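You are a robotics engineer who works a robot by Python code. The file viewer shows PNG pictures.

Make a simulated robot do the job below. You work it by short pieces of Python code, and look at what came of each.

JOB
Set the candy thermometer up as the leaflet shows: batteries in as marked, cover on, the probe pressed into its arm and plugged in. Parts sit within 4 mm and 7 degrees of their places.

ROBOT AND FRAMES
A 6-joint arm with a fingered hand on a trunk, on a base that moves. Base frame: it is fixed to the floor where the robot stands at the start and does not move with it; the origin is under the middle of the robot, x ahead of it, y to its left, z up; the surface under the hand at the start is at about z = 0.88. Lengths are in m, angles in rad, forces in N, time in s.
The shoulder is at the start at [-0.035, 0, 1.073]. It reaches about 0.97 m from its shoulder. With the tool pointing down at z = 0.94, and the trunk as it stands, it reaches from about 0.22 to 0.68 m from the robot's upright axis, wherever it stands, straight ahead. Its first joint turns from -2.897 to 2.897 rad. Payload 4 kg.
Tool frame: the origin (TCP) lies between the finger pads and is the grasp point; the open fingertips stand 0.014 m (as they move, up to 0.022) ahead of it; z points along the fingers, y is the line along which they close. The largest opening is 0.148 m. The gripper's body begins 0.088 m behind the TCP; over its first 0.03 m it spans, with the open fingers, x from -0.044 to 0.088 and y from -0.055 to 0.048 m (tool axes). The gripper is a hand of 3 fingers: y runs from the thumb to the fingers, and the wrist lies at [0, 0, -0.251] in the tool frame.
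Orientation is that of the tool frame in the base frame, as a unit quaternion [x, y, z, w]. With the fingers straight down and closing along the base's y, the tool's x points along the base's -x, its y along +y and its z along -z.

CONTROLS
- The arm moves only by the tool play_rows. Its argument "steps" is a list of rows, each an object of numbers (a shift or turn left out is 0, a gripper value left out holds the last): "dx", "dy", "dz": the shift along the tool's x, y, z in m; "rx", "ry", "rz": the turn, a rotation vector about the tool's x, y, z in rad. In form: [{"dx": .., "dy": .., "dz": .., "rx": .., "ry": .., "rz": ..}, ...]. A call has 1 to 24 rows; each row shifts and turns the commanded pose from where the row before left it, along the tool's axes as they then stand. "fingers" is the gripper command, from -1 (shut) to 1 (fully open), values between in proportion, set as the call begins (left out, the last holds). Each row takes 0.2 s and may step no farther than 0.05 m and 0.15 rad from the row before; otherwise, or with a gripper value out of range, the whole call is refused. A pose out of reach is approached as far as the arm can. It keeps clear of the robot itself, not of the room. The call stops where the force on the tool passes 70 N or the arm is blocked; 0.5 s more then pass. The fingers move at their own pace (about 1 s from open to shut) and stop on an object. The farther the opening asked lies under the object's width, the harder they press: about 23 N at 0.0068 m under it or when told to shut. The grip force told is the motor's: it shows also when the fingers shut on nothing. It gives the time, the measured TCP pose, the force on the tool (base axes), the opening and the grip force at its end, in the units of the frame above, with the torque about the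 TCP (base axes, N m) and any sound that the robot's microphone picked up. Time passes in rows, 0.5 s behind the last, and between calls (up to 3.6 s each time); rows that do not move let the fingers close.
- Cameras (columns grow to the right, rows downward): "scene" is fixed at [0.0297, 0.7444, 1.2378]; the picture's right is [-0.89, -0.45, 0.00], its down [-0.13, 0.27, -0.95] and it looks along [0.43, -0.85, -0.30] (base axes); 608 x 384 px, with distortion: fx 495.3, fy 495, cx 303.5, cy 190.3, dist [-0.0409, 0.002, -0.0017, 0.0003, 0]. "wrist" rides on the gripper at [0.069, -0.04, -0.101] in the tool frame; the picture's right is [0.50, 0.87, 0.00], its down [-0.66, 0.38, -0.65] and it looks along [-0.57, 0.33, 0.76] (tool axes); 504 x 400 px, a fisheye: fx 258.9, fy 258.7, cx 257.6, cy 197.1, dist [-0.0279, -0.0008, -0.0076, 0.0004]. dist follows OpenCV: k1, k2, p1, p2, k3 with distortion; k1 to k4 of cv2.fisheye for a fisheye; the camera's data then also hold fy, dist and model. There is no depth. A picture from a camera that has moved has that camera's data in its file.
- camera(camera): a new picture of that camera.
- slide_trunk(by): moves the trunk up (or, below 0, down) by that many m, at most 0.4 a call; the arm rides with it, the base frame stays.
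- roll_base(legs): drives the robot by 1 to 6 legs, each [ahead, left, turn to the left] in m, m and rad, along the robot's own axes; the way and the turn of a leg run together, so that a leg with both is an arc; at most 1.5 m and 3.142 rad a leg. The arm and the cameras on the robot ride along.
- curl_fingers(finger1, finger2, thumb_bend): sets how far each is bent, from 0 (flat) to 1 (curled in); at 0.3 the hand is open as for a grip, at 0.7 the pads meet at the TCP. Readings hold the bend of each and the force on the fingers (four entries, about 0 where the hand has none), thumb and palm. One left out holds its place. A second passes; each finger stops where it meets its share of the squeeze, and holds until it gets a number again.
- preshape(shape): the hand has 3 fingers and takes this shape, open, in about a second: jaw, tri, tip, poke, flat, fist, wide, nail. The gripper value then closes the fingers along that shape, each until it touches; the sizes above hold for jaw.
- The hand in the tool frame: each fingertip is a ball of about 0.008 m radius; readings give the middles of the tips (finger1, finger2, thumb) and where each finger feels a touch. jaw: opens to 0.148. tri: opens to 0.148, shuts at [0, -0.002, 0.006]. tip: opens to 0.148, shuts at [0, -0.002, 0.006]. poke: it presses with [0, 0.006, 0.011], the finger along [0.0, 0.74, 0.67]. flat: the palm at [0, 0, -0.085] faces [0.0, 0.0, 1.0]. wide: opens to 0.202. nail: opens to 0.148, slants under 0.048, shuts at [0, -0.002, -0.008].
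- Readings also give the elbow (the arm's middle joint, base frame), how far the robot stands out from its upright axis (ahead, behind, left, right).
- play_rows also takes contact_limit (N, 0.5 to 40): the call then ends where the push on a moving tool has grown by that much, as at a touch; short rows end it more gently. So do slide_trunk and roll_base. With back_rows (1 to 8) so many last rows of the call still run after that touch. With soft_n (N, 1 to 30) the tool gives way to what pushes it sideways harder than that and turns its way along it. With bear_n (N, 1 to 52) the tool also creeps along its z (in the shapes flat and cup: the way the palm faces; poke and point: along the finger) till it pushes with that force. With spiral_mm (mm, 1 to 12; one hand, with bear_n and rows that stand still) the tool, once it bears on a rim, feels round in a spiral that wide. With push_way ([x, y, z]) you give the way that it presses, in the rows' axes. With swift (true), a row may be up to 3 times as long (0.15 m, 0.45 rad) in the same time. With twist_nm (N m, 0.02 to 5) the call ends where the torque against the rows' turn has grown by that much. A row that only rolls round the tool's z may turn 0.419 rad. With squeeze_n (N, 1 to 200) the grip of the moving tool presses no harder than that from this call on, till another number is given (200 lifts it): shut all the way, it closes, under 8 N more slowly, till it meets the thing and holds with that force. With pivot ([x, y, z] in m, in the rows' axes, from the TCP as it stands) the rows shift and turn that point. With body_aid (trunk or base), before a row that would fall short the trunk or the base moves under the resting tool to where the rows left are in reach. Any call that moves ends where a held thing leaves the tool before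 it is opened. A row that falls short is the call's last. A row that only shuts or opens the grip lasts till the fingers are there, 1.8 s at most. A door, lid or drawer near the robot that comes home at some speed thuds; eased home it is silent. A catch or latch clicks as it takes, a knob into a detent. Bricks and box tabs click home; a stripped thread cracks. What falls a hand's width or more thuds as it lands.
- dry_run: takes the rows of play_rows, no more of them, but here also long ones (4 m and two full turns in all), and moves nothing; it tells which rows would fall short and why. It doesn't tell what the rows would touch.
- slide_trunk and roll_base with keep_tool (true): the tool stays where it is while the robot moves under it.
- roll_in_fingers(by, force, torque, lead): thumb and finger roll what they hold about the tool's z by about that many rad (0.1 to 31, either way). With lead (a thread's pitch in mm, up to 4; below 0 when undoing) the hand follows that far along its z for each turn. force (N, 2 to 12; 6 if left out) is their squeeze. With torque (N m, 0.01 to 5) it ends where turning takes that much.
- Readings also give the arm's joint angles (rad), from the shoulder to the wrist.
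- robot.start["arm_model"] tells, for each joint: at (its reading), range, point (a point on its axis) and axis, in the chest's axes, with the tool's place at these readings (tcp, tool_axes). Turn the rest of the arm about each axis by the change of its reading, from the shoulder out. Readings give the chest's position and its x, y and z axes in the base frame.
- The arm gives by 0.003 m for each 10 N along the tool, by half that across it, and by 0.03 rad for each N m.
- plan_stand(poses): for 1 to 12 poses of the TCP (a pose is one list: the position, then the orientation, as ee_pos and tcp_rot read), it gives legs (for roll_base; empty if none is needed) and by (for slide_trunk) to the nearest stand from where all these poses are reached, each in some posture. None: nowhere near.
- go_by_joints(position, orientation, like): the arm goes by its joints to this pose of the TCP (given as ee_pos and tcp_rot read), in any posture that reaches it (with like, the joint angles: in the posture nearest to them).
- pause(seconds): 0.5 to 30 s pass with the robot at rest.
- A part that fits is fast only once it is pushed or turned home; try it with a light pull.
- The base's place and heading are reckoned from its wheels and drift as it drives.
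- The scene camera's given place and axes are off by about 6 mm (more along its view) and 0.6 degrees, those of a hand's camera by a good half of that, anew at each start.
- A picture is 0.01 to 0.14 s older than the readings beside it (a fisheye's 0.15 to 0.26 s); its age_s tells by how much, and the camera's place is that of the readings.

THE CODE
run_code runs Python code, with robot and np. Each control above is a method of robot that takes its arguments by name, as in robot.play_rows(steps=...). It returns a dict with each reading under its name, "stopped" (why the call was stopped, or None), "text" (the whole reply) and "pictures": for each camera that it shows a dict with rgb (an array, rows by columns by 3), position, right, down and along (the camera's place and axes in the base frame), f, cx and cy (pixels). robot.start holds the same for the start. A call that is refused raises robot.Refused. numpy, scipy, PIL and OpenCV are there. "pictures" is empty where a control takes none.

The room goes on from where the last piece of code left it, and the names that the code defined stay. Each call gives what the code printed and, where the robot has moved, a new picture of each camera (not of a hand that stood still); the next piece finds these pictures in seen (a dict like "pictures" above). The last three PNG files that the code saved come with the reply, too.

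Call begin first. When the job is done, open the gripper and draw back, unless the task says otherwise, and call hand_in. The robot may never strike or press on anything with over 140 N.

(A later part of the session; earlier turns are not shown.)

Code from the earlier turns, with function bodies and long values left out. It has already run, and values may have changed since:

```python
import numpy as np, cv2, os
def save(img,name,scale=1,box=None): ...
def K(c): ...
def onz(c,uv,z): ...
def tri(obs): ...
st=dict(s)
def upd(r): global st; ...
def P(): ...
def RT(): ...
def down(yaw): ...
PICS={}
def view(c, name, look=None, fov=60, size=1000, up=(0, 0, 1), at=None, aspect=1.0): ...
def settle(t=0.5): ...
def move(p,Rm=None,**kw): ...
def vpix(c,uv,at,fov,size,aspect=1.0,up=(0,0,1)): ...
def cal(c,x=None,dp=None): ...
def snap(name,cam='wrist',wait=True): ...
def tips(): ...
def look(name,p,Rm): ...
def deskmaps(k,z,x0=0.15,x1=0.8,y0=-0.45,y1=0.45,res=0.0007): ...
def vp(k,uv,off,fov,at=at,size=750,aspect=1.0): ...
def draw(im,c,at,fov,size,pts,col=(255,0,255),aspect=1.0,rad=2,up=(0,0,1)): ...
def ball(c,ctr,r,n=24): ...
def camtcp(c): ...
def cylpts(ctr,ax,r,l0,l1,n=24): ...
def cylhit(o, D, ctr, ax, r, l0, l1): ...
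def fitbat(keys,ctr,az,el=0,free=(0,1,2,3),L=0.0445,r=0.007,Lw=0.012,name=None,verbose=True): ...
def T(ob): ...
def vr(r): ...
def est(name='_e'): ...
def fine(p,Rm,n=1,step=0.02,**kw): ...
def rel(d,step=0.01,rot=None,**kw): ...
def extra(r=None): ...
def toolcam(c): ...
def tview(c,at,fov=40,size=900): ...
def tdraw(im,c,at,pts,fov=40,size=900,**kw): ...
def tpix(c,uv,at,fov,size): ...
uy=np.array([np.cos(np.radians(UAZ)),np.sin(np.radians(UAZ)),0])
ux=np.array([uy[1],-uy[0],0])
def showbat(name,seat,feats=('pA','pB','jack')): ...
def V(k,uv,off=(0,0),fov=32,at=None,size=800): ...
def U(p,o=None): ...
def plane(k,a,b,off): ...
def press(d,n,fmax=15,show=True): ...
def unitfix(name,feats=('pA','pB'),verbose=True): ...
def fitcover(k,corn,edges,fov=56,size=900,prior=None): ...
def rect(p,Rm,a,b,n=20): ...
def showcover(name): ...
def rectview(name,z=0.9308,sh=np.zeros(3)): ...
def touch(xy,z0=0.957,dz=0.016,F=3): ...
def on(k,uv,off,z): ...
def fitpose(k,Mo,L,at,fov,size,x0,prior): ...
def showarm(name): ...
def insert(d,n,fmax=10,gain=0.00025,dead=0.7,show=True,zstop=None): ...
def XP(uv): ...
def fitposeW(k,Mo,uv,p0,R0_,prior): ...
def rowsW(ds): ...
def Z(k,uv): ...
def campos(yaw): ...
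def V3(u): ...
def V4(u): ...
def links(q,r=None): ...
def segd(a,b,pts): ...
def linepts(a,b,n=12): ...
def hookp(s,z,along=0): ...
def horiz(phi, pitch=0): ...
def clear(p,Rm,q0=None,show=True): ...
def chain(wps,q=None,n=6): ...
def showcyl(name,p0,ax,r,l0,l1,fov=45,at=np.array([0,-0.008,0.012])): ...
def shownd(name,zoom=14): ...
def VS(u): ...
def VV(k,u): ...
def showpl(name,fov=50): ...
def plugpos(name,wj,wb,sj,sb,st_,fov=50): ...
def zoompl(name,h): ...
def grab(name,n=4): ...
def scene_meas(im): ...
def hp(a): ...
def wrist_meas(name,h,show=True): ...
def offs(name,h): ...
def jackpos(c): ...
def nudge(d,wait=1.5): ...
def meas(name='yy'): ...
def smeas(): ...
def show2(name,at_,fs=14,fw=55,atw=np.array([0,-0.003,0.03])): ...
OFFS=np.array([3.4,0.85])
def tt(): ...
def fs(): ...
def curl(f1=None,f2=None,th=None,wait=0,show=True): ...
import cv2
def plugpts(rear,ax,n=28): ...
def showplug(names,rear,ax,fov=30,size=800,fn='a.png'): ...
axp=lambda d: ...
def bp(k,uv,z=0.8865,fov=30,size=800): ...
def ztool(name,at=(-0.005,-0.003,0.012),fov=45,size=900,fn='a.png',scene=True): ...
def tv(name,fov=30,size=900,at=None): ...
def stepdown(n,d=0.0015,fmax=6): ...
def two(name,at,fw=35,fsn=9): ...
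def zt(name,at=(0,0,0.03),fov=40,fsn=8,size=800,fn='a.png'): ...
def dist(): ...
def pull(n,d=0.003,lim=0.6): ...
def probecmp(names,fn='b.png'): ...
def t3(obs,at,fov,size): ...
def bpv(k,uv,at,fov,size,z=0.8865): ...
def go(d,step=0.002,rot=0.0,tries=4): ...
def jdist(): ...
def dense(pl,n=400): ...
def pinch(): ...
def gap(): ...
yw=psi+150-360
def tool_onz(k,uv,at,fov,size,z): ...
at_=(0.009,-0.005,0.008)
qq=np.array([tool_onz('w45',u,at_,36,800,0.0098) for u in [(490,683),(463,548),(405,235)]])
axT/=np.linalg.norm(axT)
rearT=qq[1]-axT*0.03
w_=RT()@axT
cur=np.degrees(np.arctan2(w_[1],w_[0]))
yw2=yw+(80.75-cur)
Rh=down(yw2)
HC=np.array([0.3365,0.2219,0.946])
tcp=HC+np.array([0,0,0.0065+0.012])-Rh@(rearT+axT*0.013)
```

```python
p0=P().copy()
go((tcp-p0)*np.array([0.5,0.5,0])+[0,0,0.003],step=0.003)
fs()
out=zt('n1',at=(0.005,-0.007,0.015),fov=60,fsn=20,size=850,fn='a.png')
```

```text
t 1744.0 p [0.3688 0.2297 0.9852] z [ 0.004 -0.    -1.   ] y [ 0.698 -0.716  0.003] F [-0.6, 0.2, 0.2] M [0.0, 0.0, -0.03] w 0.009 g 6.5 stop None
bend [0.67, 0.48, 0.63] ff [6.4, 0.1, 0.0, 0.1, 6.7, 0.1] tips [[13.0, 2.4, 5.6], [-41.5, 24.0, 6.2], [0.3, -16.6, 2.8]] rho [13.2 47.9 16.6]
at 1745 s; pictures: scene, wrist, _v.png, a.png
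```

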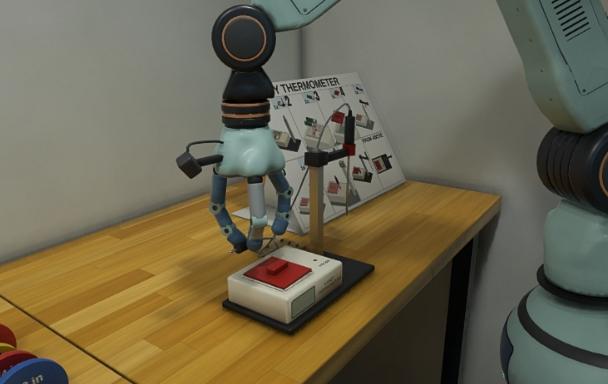

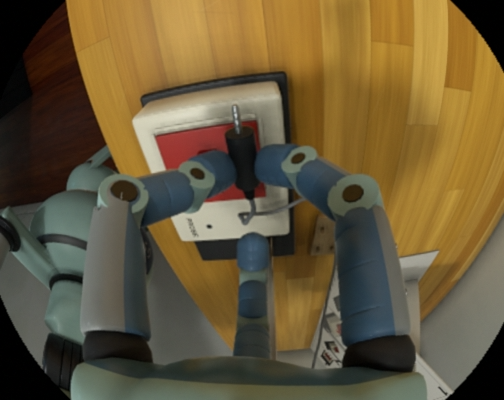

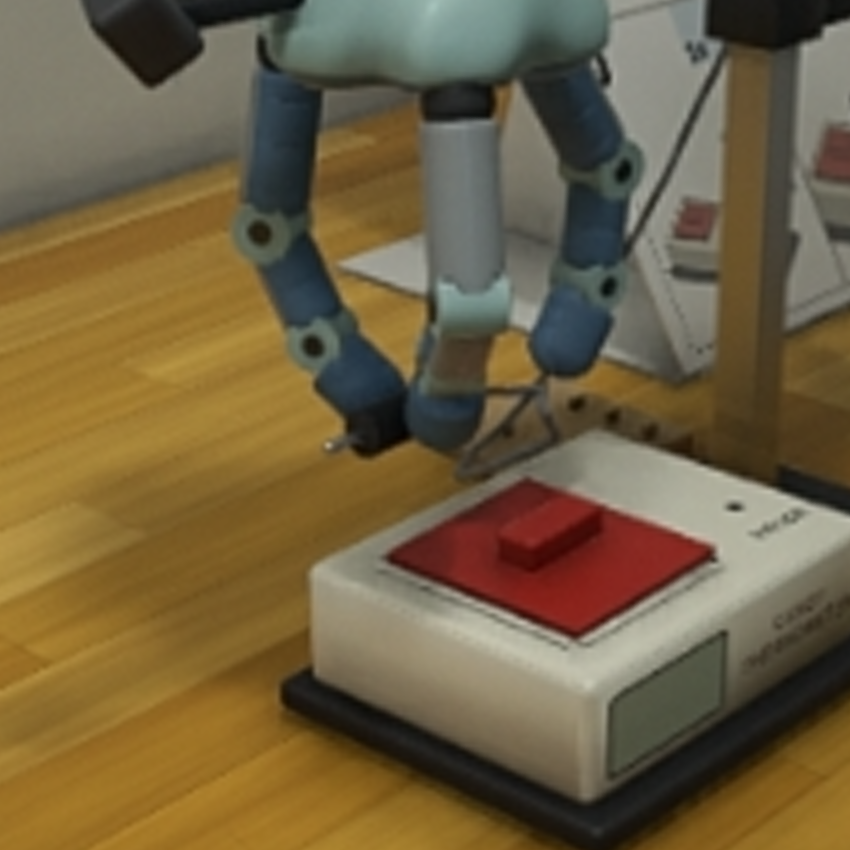

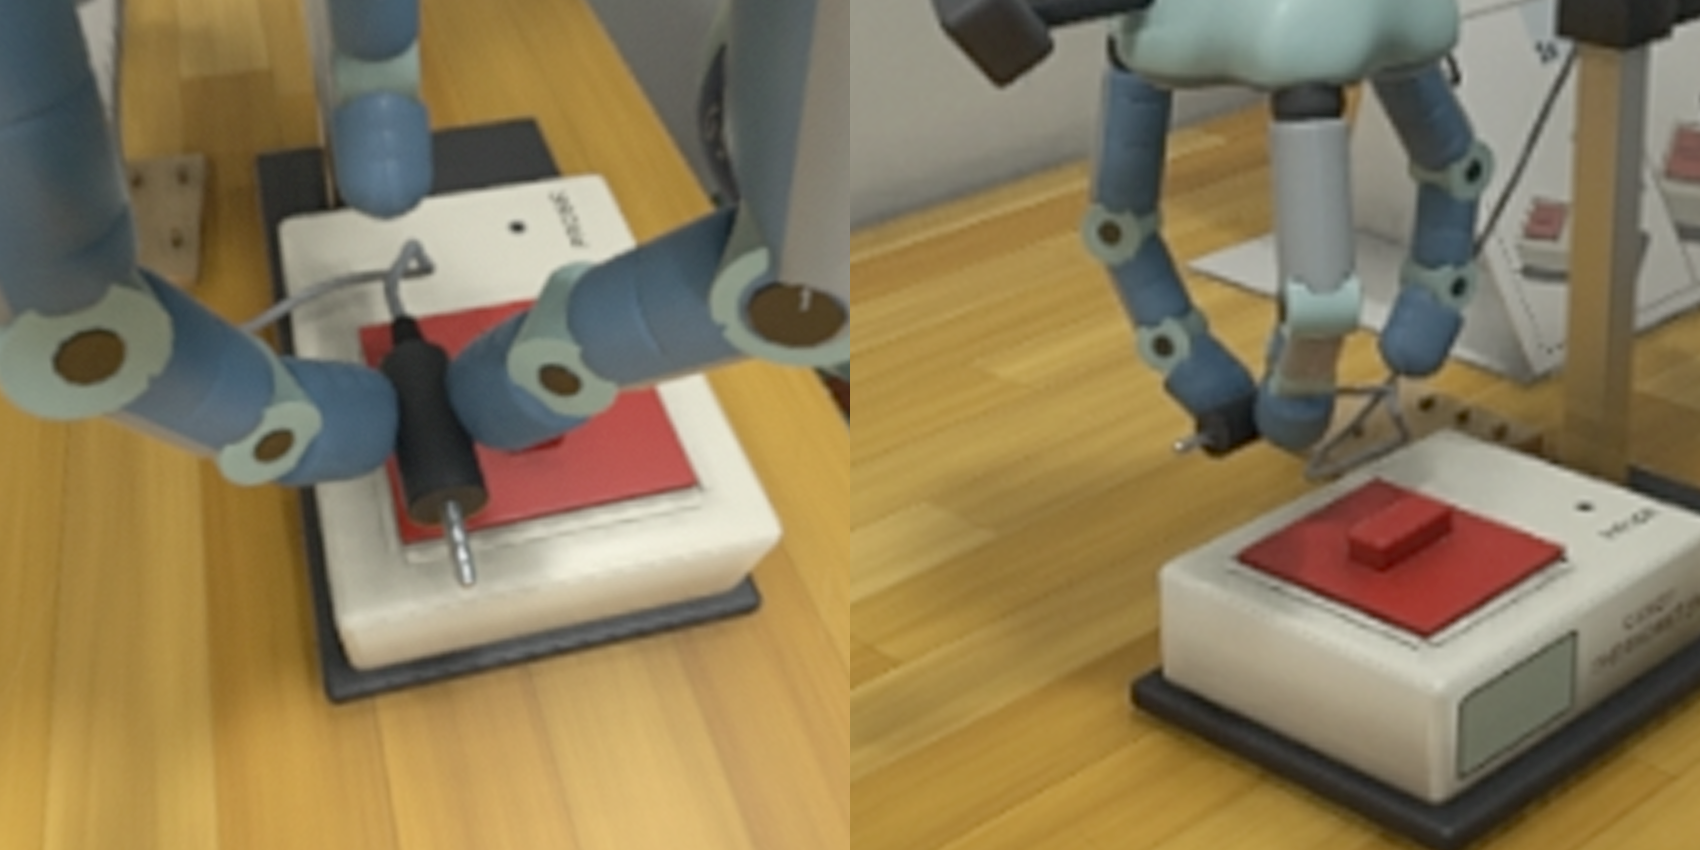

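```python
go((tcp-P())*np.array([1,1,0]),step=0.003)
go((tcp-P())+[0,0,0.0],step=0.002)
fs()
snap('n2');snap('n2s','scene',wait=False)
def hpts():
    pts=[]
    for a in np.linspace(-0.0155,0.0155,12):
        for b in(-0.0065,0.0065): pts.append(HC+uy*a+ux*b)
    for b in np.linspace(-0.0065,0.0065,6):
        for a in(-0.0155,0.0155): pts.append(HC+uy*a+ux*b)
    return np.array(pts)
def showh(k,fov=35,fsn=9,fn='a.png'):
    c=cal(PICS[k]); at=HC+[0,0,0.005]
    im=np.ascontiguousarray(np.array(view(c,None,at=at,fov=fov,size=850)))
    im=(255*(im/255.)**0.75).astype(np.uint8)
    draw(im,c,at,fov,850,hpts(),rad=1)
    p,Rm=PICS[k]['tcp'],PICS[k]['Rt']
    draw(im,c,at,fov,850,plugpts(p+Rm@rearT,Rm@axT),rad=1)
    c2=PICS[k+'s']
    im2=np.array(view(c2,None,at=at+[-0.005,-0.003,0],fov=fsn,size=850)); im2=(255*(im2/255.)**0.75).astype(np.uint8)
    save(np.hstack([im,im2]),fn)
showh('n2')
print(ux,uy,P()+RT()@rearT,RT()@axT)
```

```text
t 1747.5 p [0.3387 0.2102 0.9847] z [ 0.004 -0.    -1.   ] y [ 0.698 -0.716  0.003] F [0.2, -0.4, -0.6] M [0.02, -0.01, -0.03] w 0.009 g 7.0 stop None
t 1748.9 p [0.3352 0.2122 0.9749] z [ 0.003 -0.001 -1.   ] y [ 0.698 -0.716  0.003] F [0.1, 1.6, -0.6] M [0.0, 0.01, -0.04] w 0.009 g 6.2 stop None
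bend [0.67, 0.48, 0.63] ff [6.4, 0.0, 0.0, 0.0, 6.6, 0.1] tips [[13.0, 2.4, 5.6], [-41.5, 24.0, 6.2], [0.3, -16.6, 2.8]] rho [13.2 47.9 16.6]
[ 0.987  -0.1607  0.    ] [0.1607 0.987  0.    ] [0.3322 0.2099 0.9652] [ 0.1772  0.9842 -0.0006]
at 1749 s; pictures: scene, wrist, a.png
```

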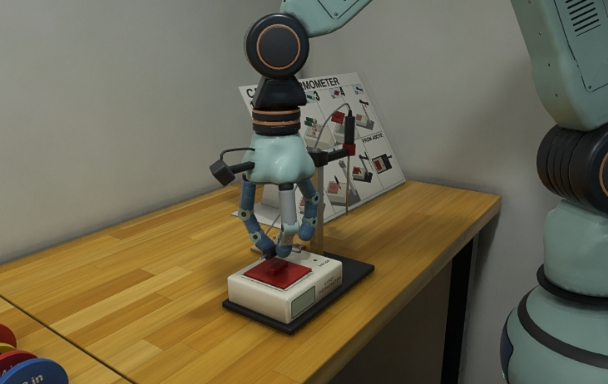

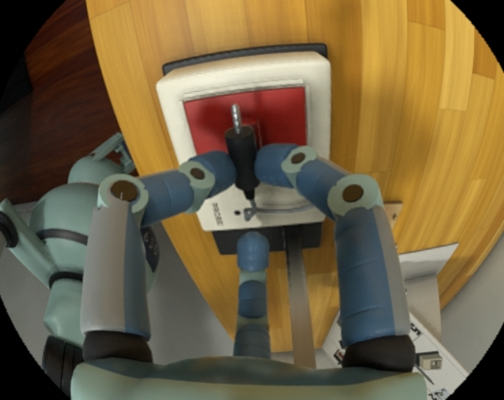

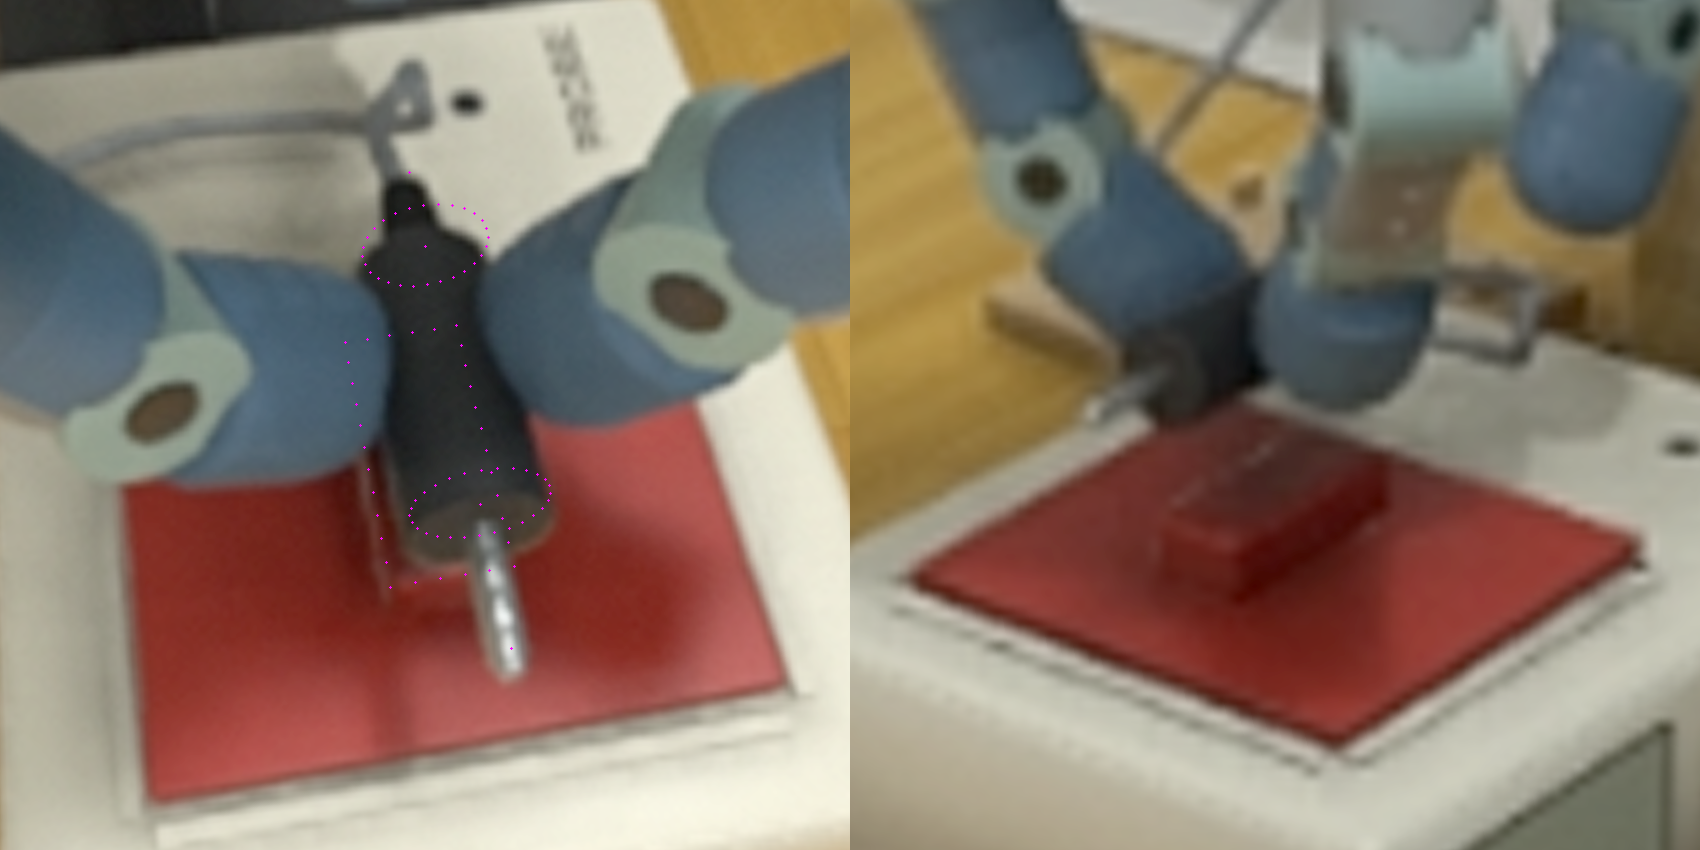

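```python
tg=P()+ux*0.002-uy*0.004+np.array([0,0,-0.009])
go(tg-P(),step=0.0015)
settle()
print(P(),tg)
snap('n3');snap('n3s','scene',wait=False);showh('n3')
c=P()+RT()@(rearT+axT*0.015); print('lat',(c-HC)@ux,'along',(c-HC)@uy,'z',c[2]-0.0065-HC[2]); fs()
```

```text
t 1751.2 p [0.34   0.2085 0.965 ] z [ 0.003 -0.001 -1.   ] y [ 0.698 -0.716  0.003] F [-0.2, -0.3, -0.2] M [0.01, -0.01, -0.02] w 0.009 g 5.8 stop None
[0.34   0.2084 0.9652] [0.3366 0.2079 0.966 ]
lat 0.0031621331121671824 along -0.0005294937007647604 z 0.002885054352178007
bend [0.67, 0.48, 0.63] ff [6.4, 0.0, 0.0, 0.0, 6.6, 0.0] tips [[13.0, 2.4, 5.6], [-41.5, 24.0, 6.2], [0.3, -16.6, 2.8]] rho [13.2 47.9 16.6]
at 1752 s; pictures: scene, wrist, a.png
```

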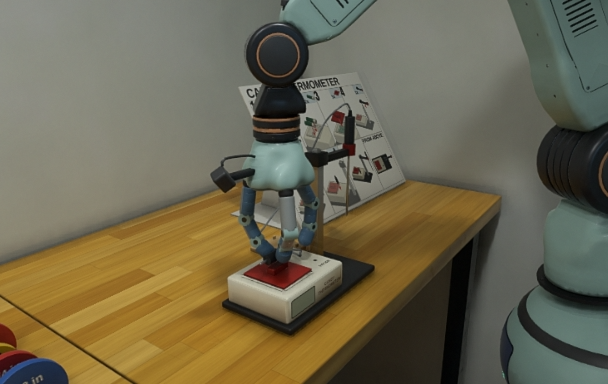

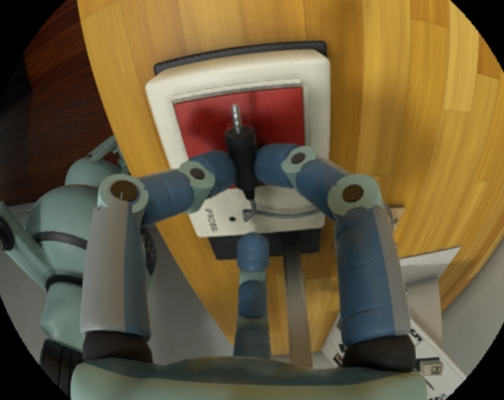

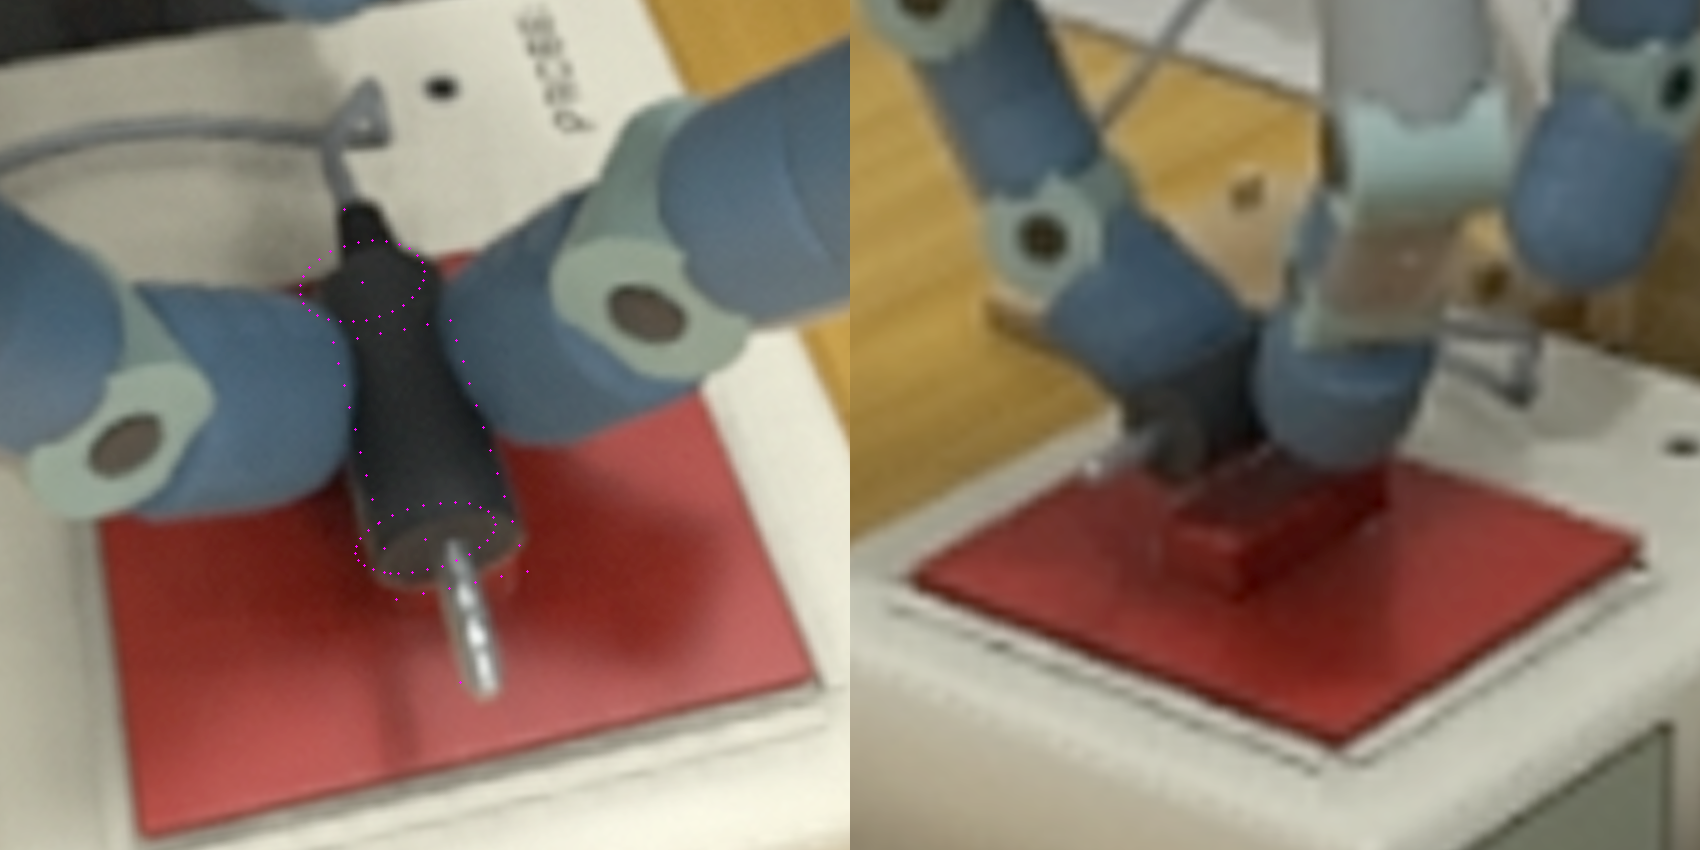

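```python
p,Rm=est(); print(p,P())
c=p+Rm@(rearT+axT*0.015); print('lat',(c-HC)@ux,'along',(c-HC)@uy,'z',c[2]-0.0065-HC[2])
cc=cal(PICS['n3']); at=HC+[0,0,0.005]
for uv in [(450,538),(485,697),(360,205)]:
    q=onz(cc,vpix(cc,uv,at,35,850),c[2]); print(uv,(q-HC)@ux,(q-HC)@uy, Rm.T@(q-p))
print(pinch())
```

```text
[0.3391 0.2096 0.9652] [0.34   0.2084 0.9652]
lat 0.002123798445232453 along 0.0005325392282977907 z 0.0028787323904457818
(450, 538) 0.0012091639485806288 0.014917434047895103 [ 0.0194 -0.0186  0.0098]
(485, 697) 0.0019521499312254297 0.030273215203901114 [ 0.0322 -0.0271  0.0098]
(360, 205) 0.0009899207304956707 -0.025739103676065054 [-0.0134  0.0054  0.0098]
[ 0.0066 -0.0071  0.0042]
at 1752 s; pictures: none, as the robot has not moved
```

```python
def sd(d,lat=(0,0,0)):
    rows=[dict(zip(('dx','dy','dz'),map(float,RT().T@(np.array([0,0,-d])+np.array(lat))))),{}, {}, {},{},{}]
    upd(robot.play_rows(steps=rows))
    ff=st['finger forces']
    print('P',P(),'F',st.get('mean force'),'ff',ff[0],ff[1],ff[4],'gap %.1f'%gap(),'tipz',(tt()[[0,2],2]*1000).round(1),st['stopped'])
sd(0.001,-ux*0.0008)
for i in range(4):
    sd(0.001)
    if st['mean force'][2]>1.3: break
snap('n4');snap('n4s','scene',wait=False);showh('n4'); print(est()[0])
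```

```text
P [0.3373 0.209  0.9648] F [-0.04, -0.1, -0.12] ff 6.4 0.1 6.6 gap 23.0 tipz [5.6 2.8] None
P [0.3378 0.2075 0.9634] F [-0.14, -0.11, -0.36] ff 6.3 0.0 6.6 gap 23.0 tipz [5.6 2.8] None
P [0.3382 0.2081 0.962 ] F [0.29, 0.18, 0.15] ff 6.4 0.0 6.5 gap 23.0 tipz [5.6 2.8] None
P [0.3394 0.2088 0.9617] F [0.28, -0.21, -0.09] ff 6.4 0.0 6.5 gap 23.0 tipz [5.6 2.8] None
P [0.3376 0.2079 0.9612] F [-0.08, 0.14, 0.01] ff 6.4 0.0 6.6 gap 23.0 tipz [5.6 2.8] None
[0.3385 0.209  0.9603]
at 1759 s; pictures: scene, wrist, a.png
```

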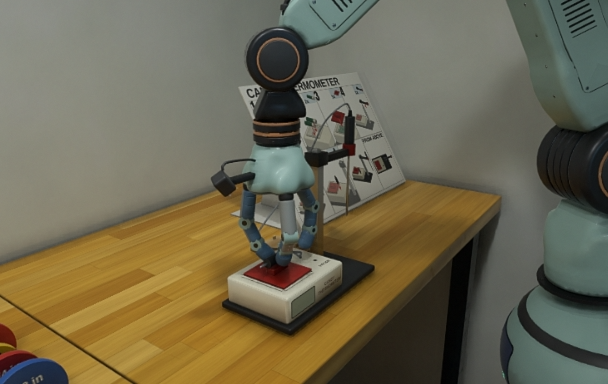

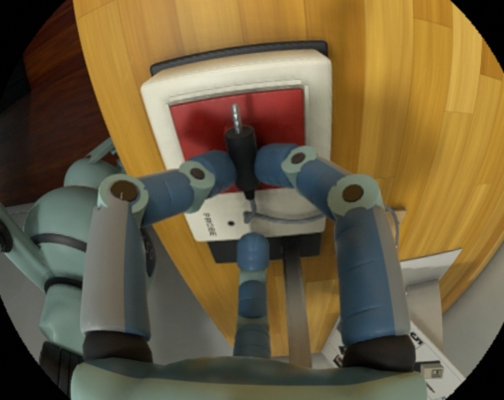

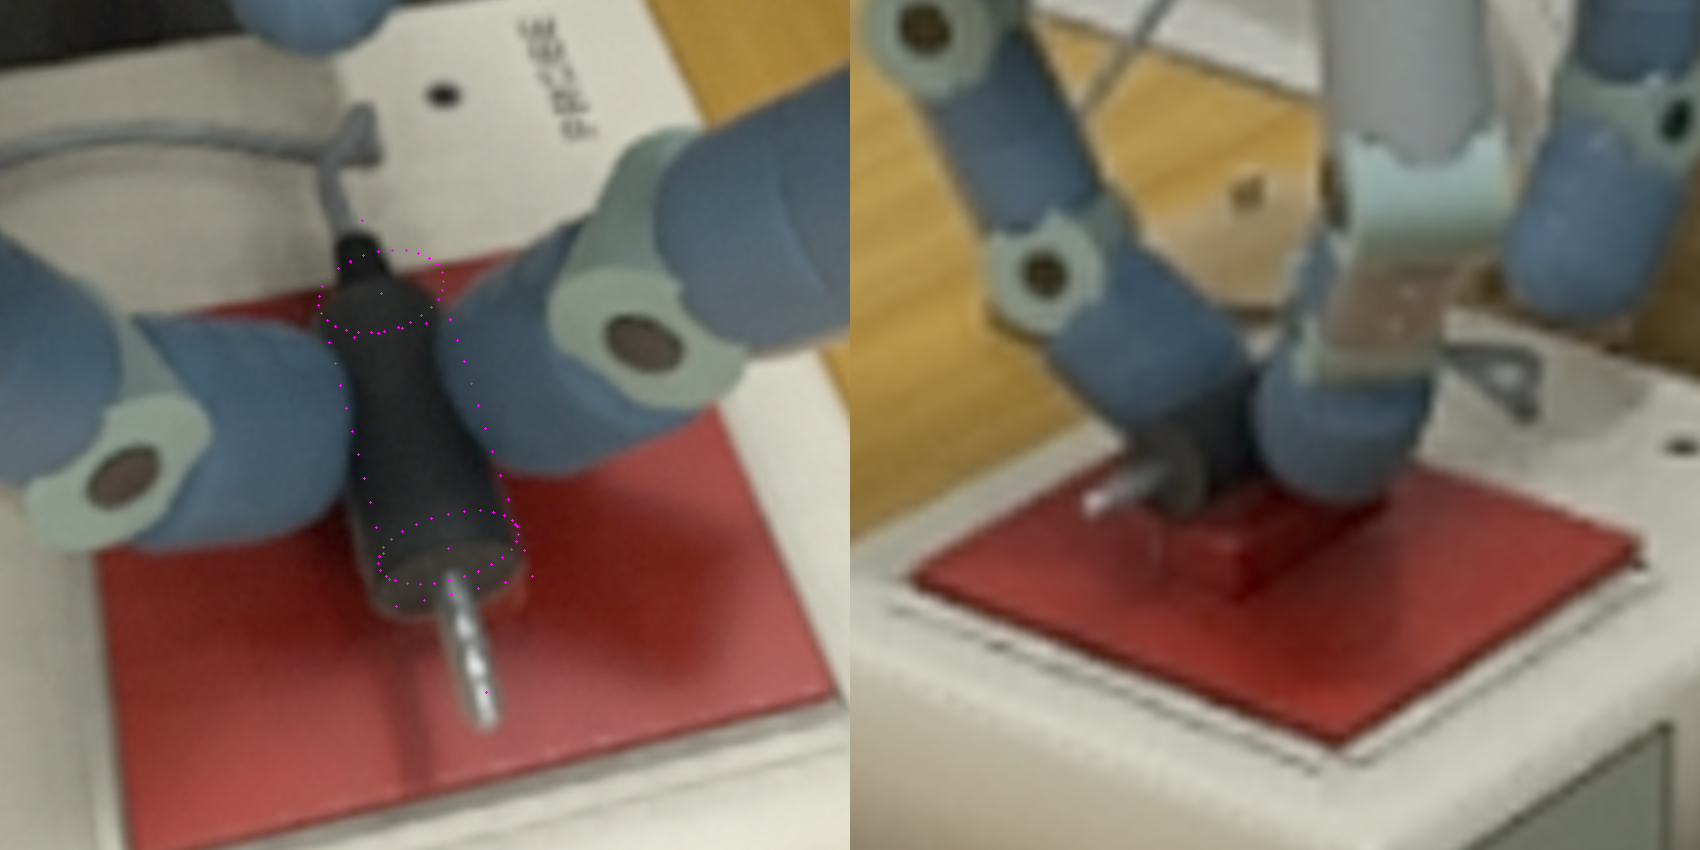

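```python
for i in range(4):
    sd(0.0008)
    if st['mean force'][2]>1.0: break
snap('n5');snap('n5s','scene',wait=False);showh('n5'); print(est()[0])
```

```text
P [0.3389 0.2083 0.9591] F [-0.06, 0.21, 1.85] ff 7.3 0.0 7.6 gap 24.2 tipz [5.8 2.8] None
[0.3385 0.2087 0.9591]
at 1761 s; pictures: scene, wrist, a.png
```

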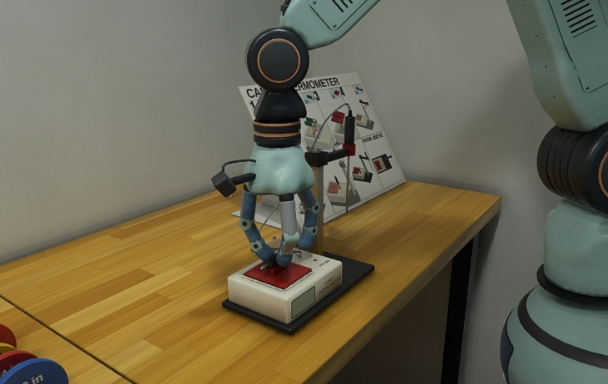

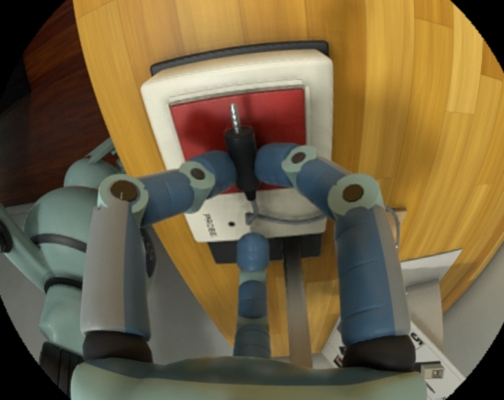

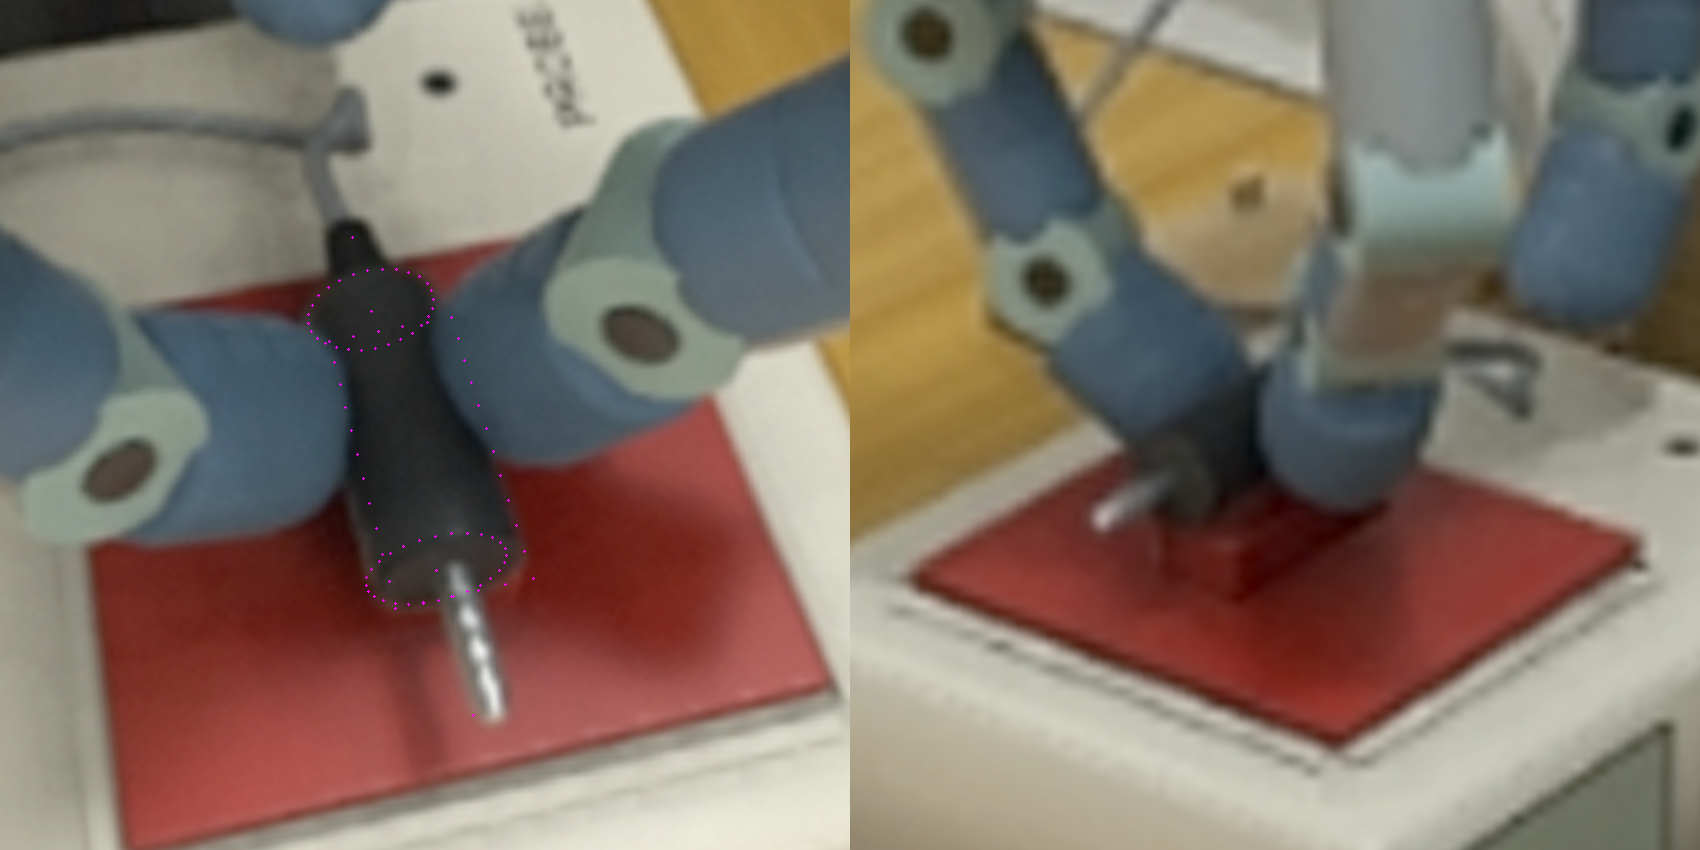

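```python
for i in range(4):
    sd(0.0008)
    if st['mean force'][2]>7: break
snap('n6');snap('n6s','scene',wait=False);showh('n6'); print(est()[0]); print(st['touch'], tt())
```

```text
P [0.3389 0.2083 0.9591] F [-0.08, 0.29, 2.62] ff 7.2 0.1 7.8 gap 24.2 tipz [5.8 2.8] None
P [0.3385 0.2082 0.9589] F [0.82, 0.29, 3.68] ff 7.9 0.1 7.5 gap 24.2 tipz [5.8 2.8] None
P [0.3386 0.2083 0.9586] F [0.07, 0.2, 5.1] ff 8.2 0.1 8.5 gap 24.2 tipz [5.8 2.8] None
P [0.3381 0.2079 0.9592] F [-0.07, 0.13, 6.79] ff 8.9 0.0 9.7 gap 24.2 tipz [5.8 2.8] None
[0.3381 0.2088 0.9581]
[[0.0098, -0.0021, 0.0061], None, [0.0024, -0.0127, 0.0048]] [[ 0.0148  0.0026  0.0058]
 [-0.0415  0.024   0.0062]
 [ 0.0003 -0.0166  0.0028]]
at 1767 s; pictures: scene, wrist, a.png
```

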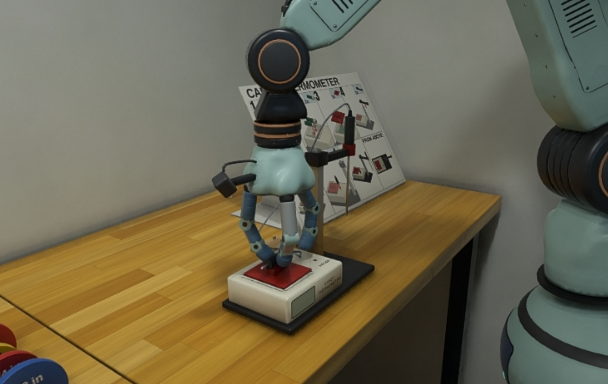

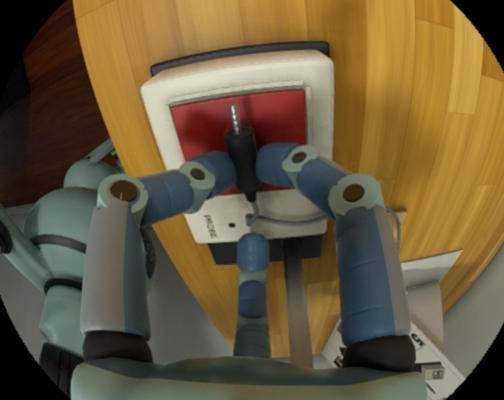

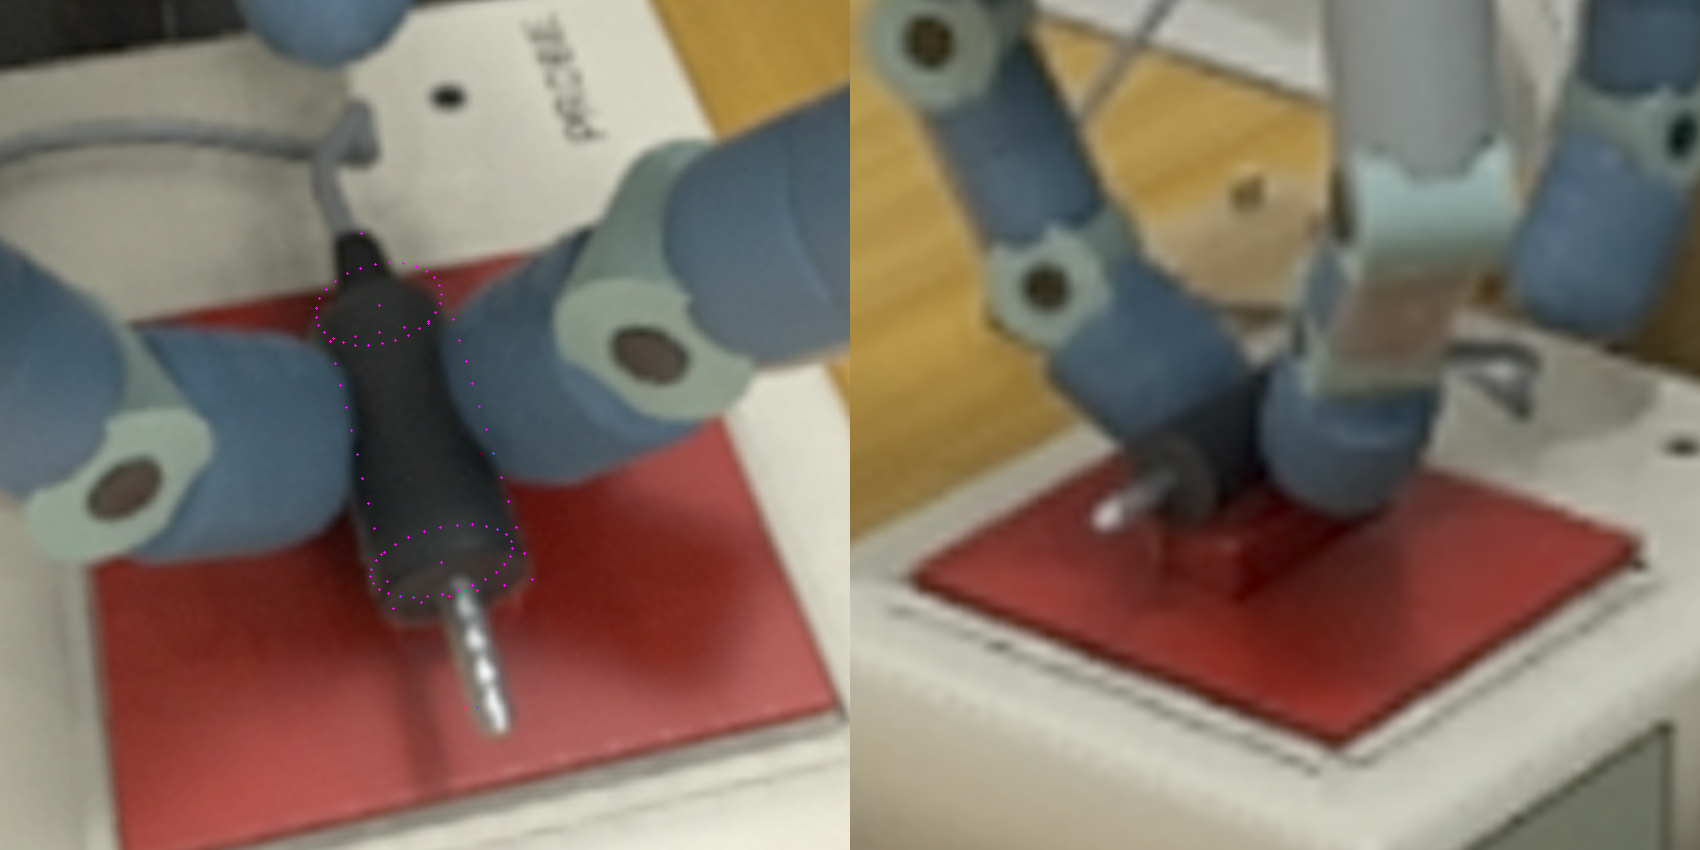

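```python
curl(f1=0.66,th=0.66,wait=0.6); print(st['mean force'],gap(),est()[0])
curl(f1=0.648,th=0.648,wait=0.6); print(st['mean force'],gap(),est()[0])
snap('n7');snap('n7s','scene',wait=False);showh('n7'); print(st['touch'])
```

```text
bend [0.64, 0.48, 0.66] ff [1.1, 0.0, 0.1, 0.0, 2.9, 0.1] tips [[17.6, 5.2, 5.8], [-41.5, 24.0, 6.2], [0.1, -15.3, 6.6]] rho [18.4 47.9 15.3]
[-0.91, 0.86, 0.87] 26.9655335567461 [0.3378 0.2087 0.9563]
bend [0.64, 0.48, 0.65] ff [0.0, 0.1, 0.0, 0.1, 1.1, 0.1] tips [[16.5, 10.0, 6.1], [-41.5, 24.0, 6.2], [-0.4, -18.4, 6.1]] rho [19.3 47.9 18.4]
[-0.3, 0.46, -0.04] 33.04799540062907 [0.338  0.2086 0.9559]
Traceback (most recent call last):
  File "code251", line 3, in <module>
    snap('n7');snap('n7s','scene',wait=False);showh('n7'); print(st['touch'])
                                                                 ~~^^^^^^^^^
KeyError: 'touch'
at 1771 s; pictures: scene, wrist, a.png
```

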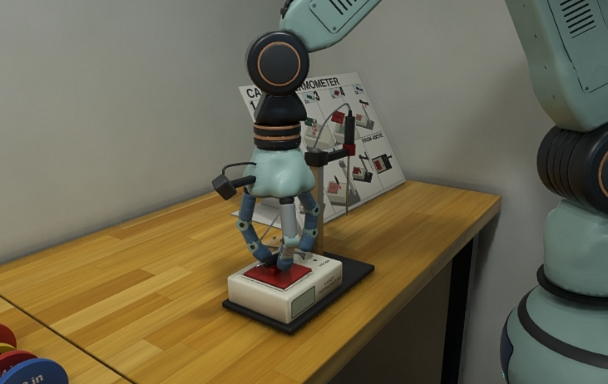

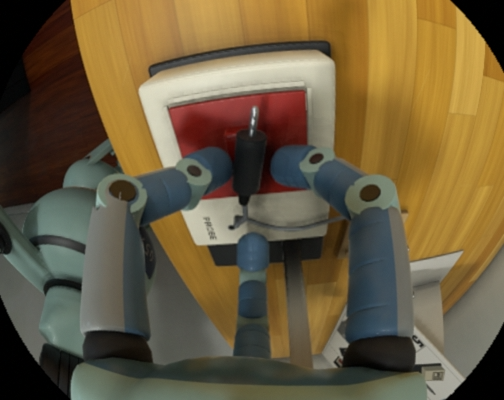

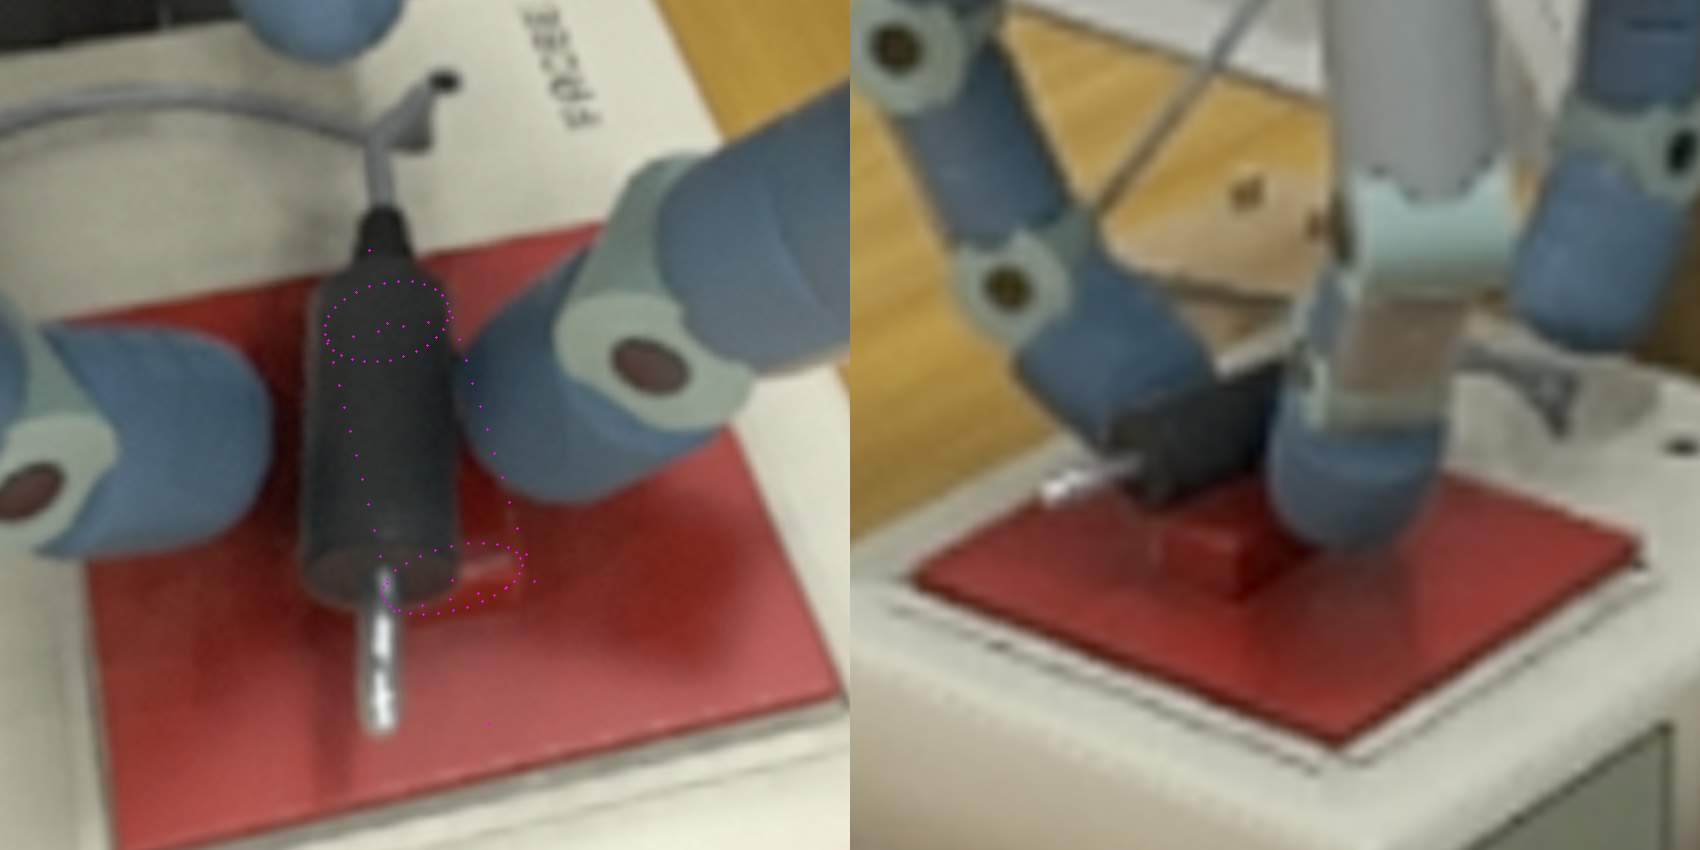

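```python
p,Rm=est(); print(p)
cc=cal(PICS['n7']); at=HC+[0,0,0.005]
Q=[]
for uv in [(380,207),(382,570),(380,737)]:
    q=onz(cc,vpix(cc,uv,at,35,850),0.9515); Q.append(q); print(uv,(q-HC)@ux,(q-HC)@uy, Rm.T@(q-p))
print(np.linalg.norm(Q[0]-Q[2]))
for t in tt(): 
    w=p+Rm@t; print('tip',(w-HC)@ux,(w-HC)@uy,w[2])
# scene-based height of the pin tip
c2=PICS['n7s']; uvs=vpix(c2,(1040-850,497),at+[-0.005,-0.003,0],9,850); print(uvs,OFFS)
print(tri([(cc,vpix(cc,(380,737),at,35,850)),(c2,np.array(uvs)-np.array(OFFS))]))
# handle front-top corner (robot side)
uvs=vpix(c2,(1238-850,540),at+[-0.005,-0.003,0],9,850)
print(tri([(cc,vpix(cc,(512,560),at,35,850)),(c2,np.array(uvs)-np.array(OFFS))]))
```

```text
[0.3376 0.2087 0.9558]
(380, 207) -0.001550743178505919 -0.027098012022027013 [-0.0143  0.0047  0.0043]
(382, 570) 0.00711588220128179 0.014096552389300755 [ 0.024  -0.0128  0.0043]
(380, 737) 0.01043399713715404 0.02872948083627519 [ 0.0377 -0.0188  0.0044]
0.0570994129503762
tip 0.021046815119372314 -0.005472808465098458 0.9497827841097697
tip -0.0021288256206466933 -0.06045341423879617 0.9496020493681882
tip -0.0122676798575815 -0.001770316446830911 0.9513846509223316
[255.2117 265.9403] [3.4  0.85]
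(array([0.3518, 0.2486, 0.9503]), [array([ 0.8, -1.3]), array([ 0.5, -0.2])])
(array([0.3328, 0.2343, 0.9429]), [array([ 0.2, -0.4]), array([ 0.1, -0.1])])
at 1772 s; pictures: none, as the robot has not moved
```

```python
fs()
d=-ux*0.0015-uy*0.0035
rows=[dict(zip(('dx','dy','dz'),map(float,RT().T@d/4)))]*4+[{},{},{}]
upd(robot.play_rows(steps=rows)); fs(); print(st['mean force'],st.get('touch'))
snap('n8');snap('n8s','scene',wait=False);showh('n8')
p,Rm=est(); print(p)
for t in tt(): 
    w=p+Rm@t; print('tip',(w-HC)@ux,(w-HC)@uy,w[2])
```

```text
bend [0.64, 0.48, 0.63] ff [0.1, 0.0, 0.0, 0.0, 0.0, 0.0] tips [[16.5, 10.0, 6.1], [-41.5, 24.0, 6.2], [-0.3, -19.0, 4.4]] rho [19.3 47.9 19. ]
bend [0.64, 0.48, 0.63] ff [0.0, 0.0, 0.0, 0.0, 0.0, 0.0] tips [[16.5, 10.0, 6.1], [-41.5, 24.0, 6.2], [0.0, -19.5, 6.4]] rho [19.3 47.9 19.5]
[-0.04, 0.04, 0.16] None
[0.3357 0.2048 0.9555]
tip 0.01980851165820457 -0.009713384284025928 0.9494242332071111
tip -0.0033924971538296027 -0.06468341411262915 0.9492863537438619
tip -0.013722398759848113 -0.00545698233568506 0.94903553153399
at 1774 s; pictures: scene, wrist, a.png
```

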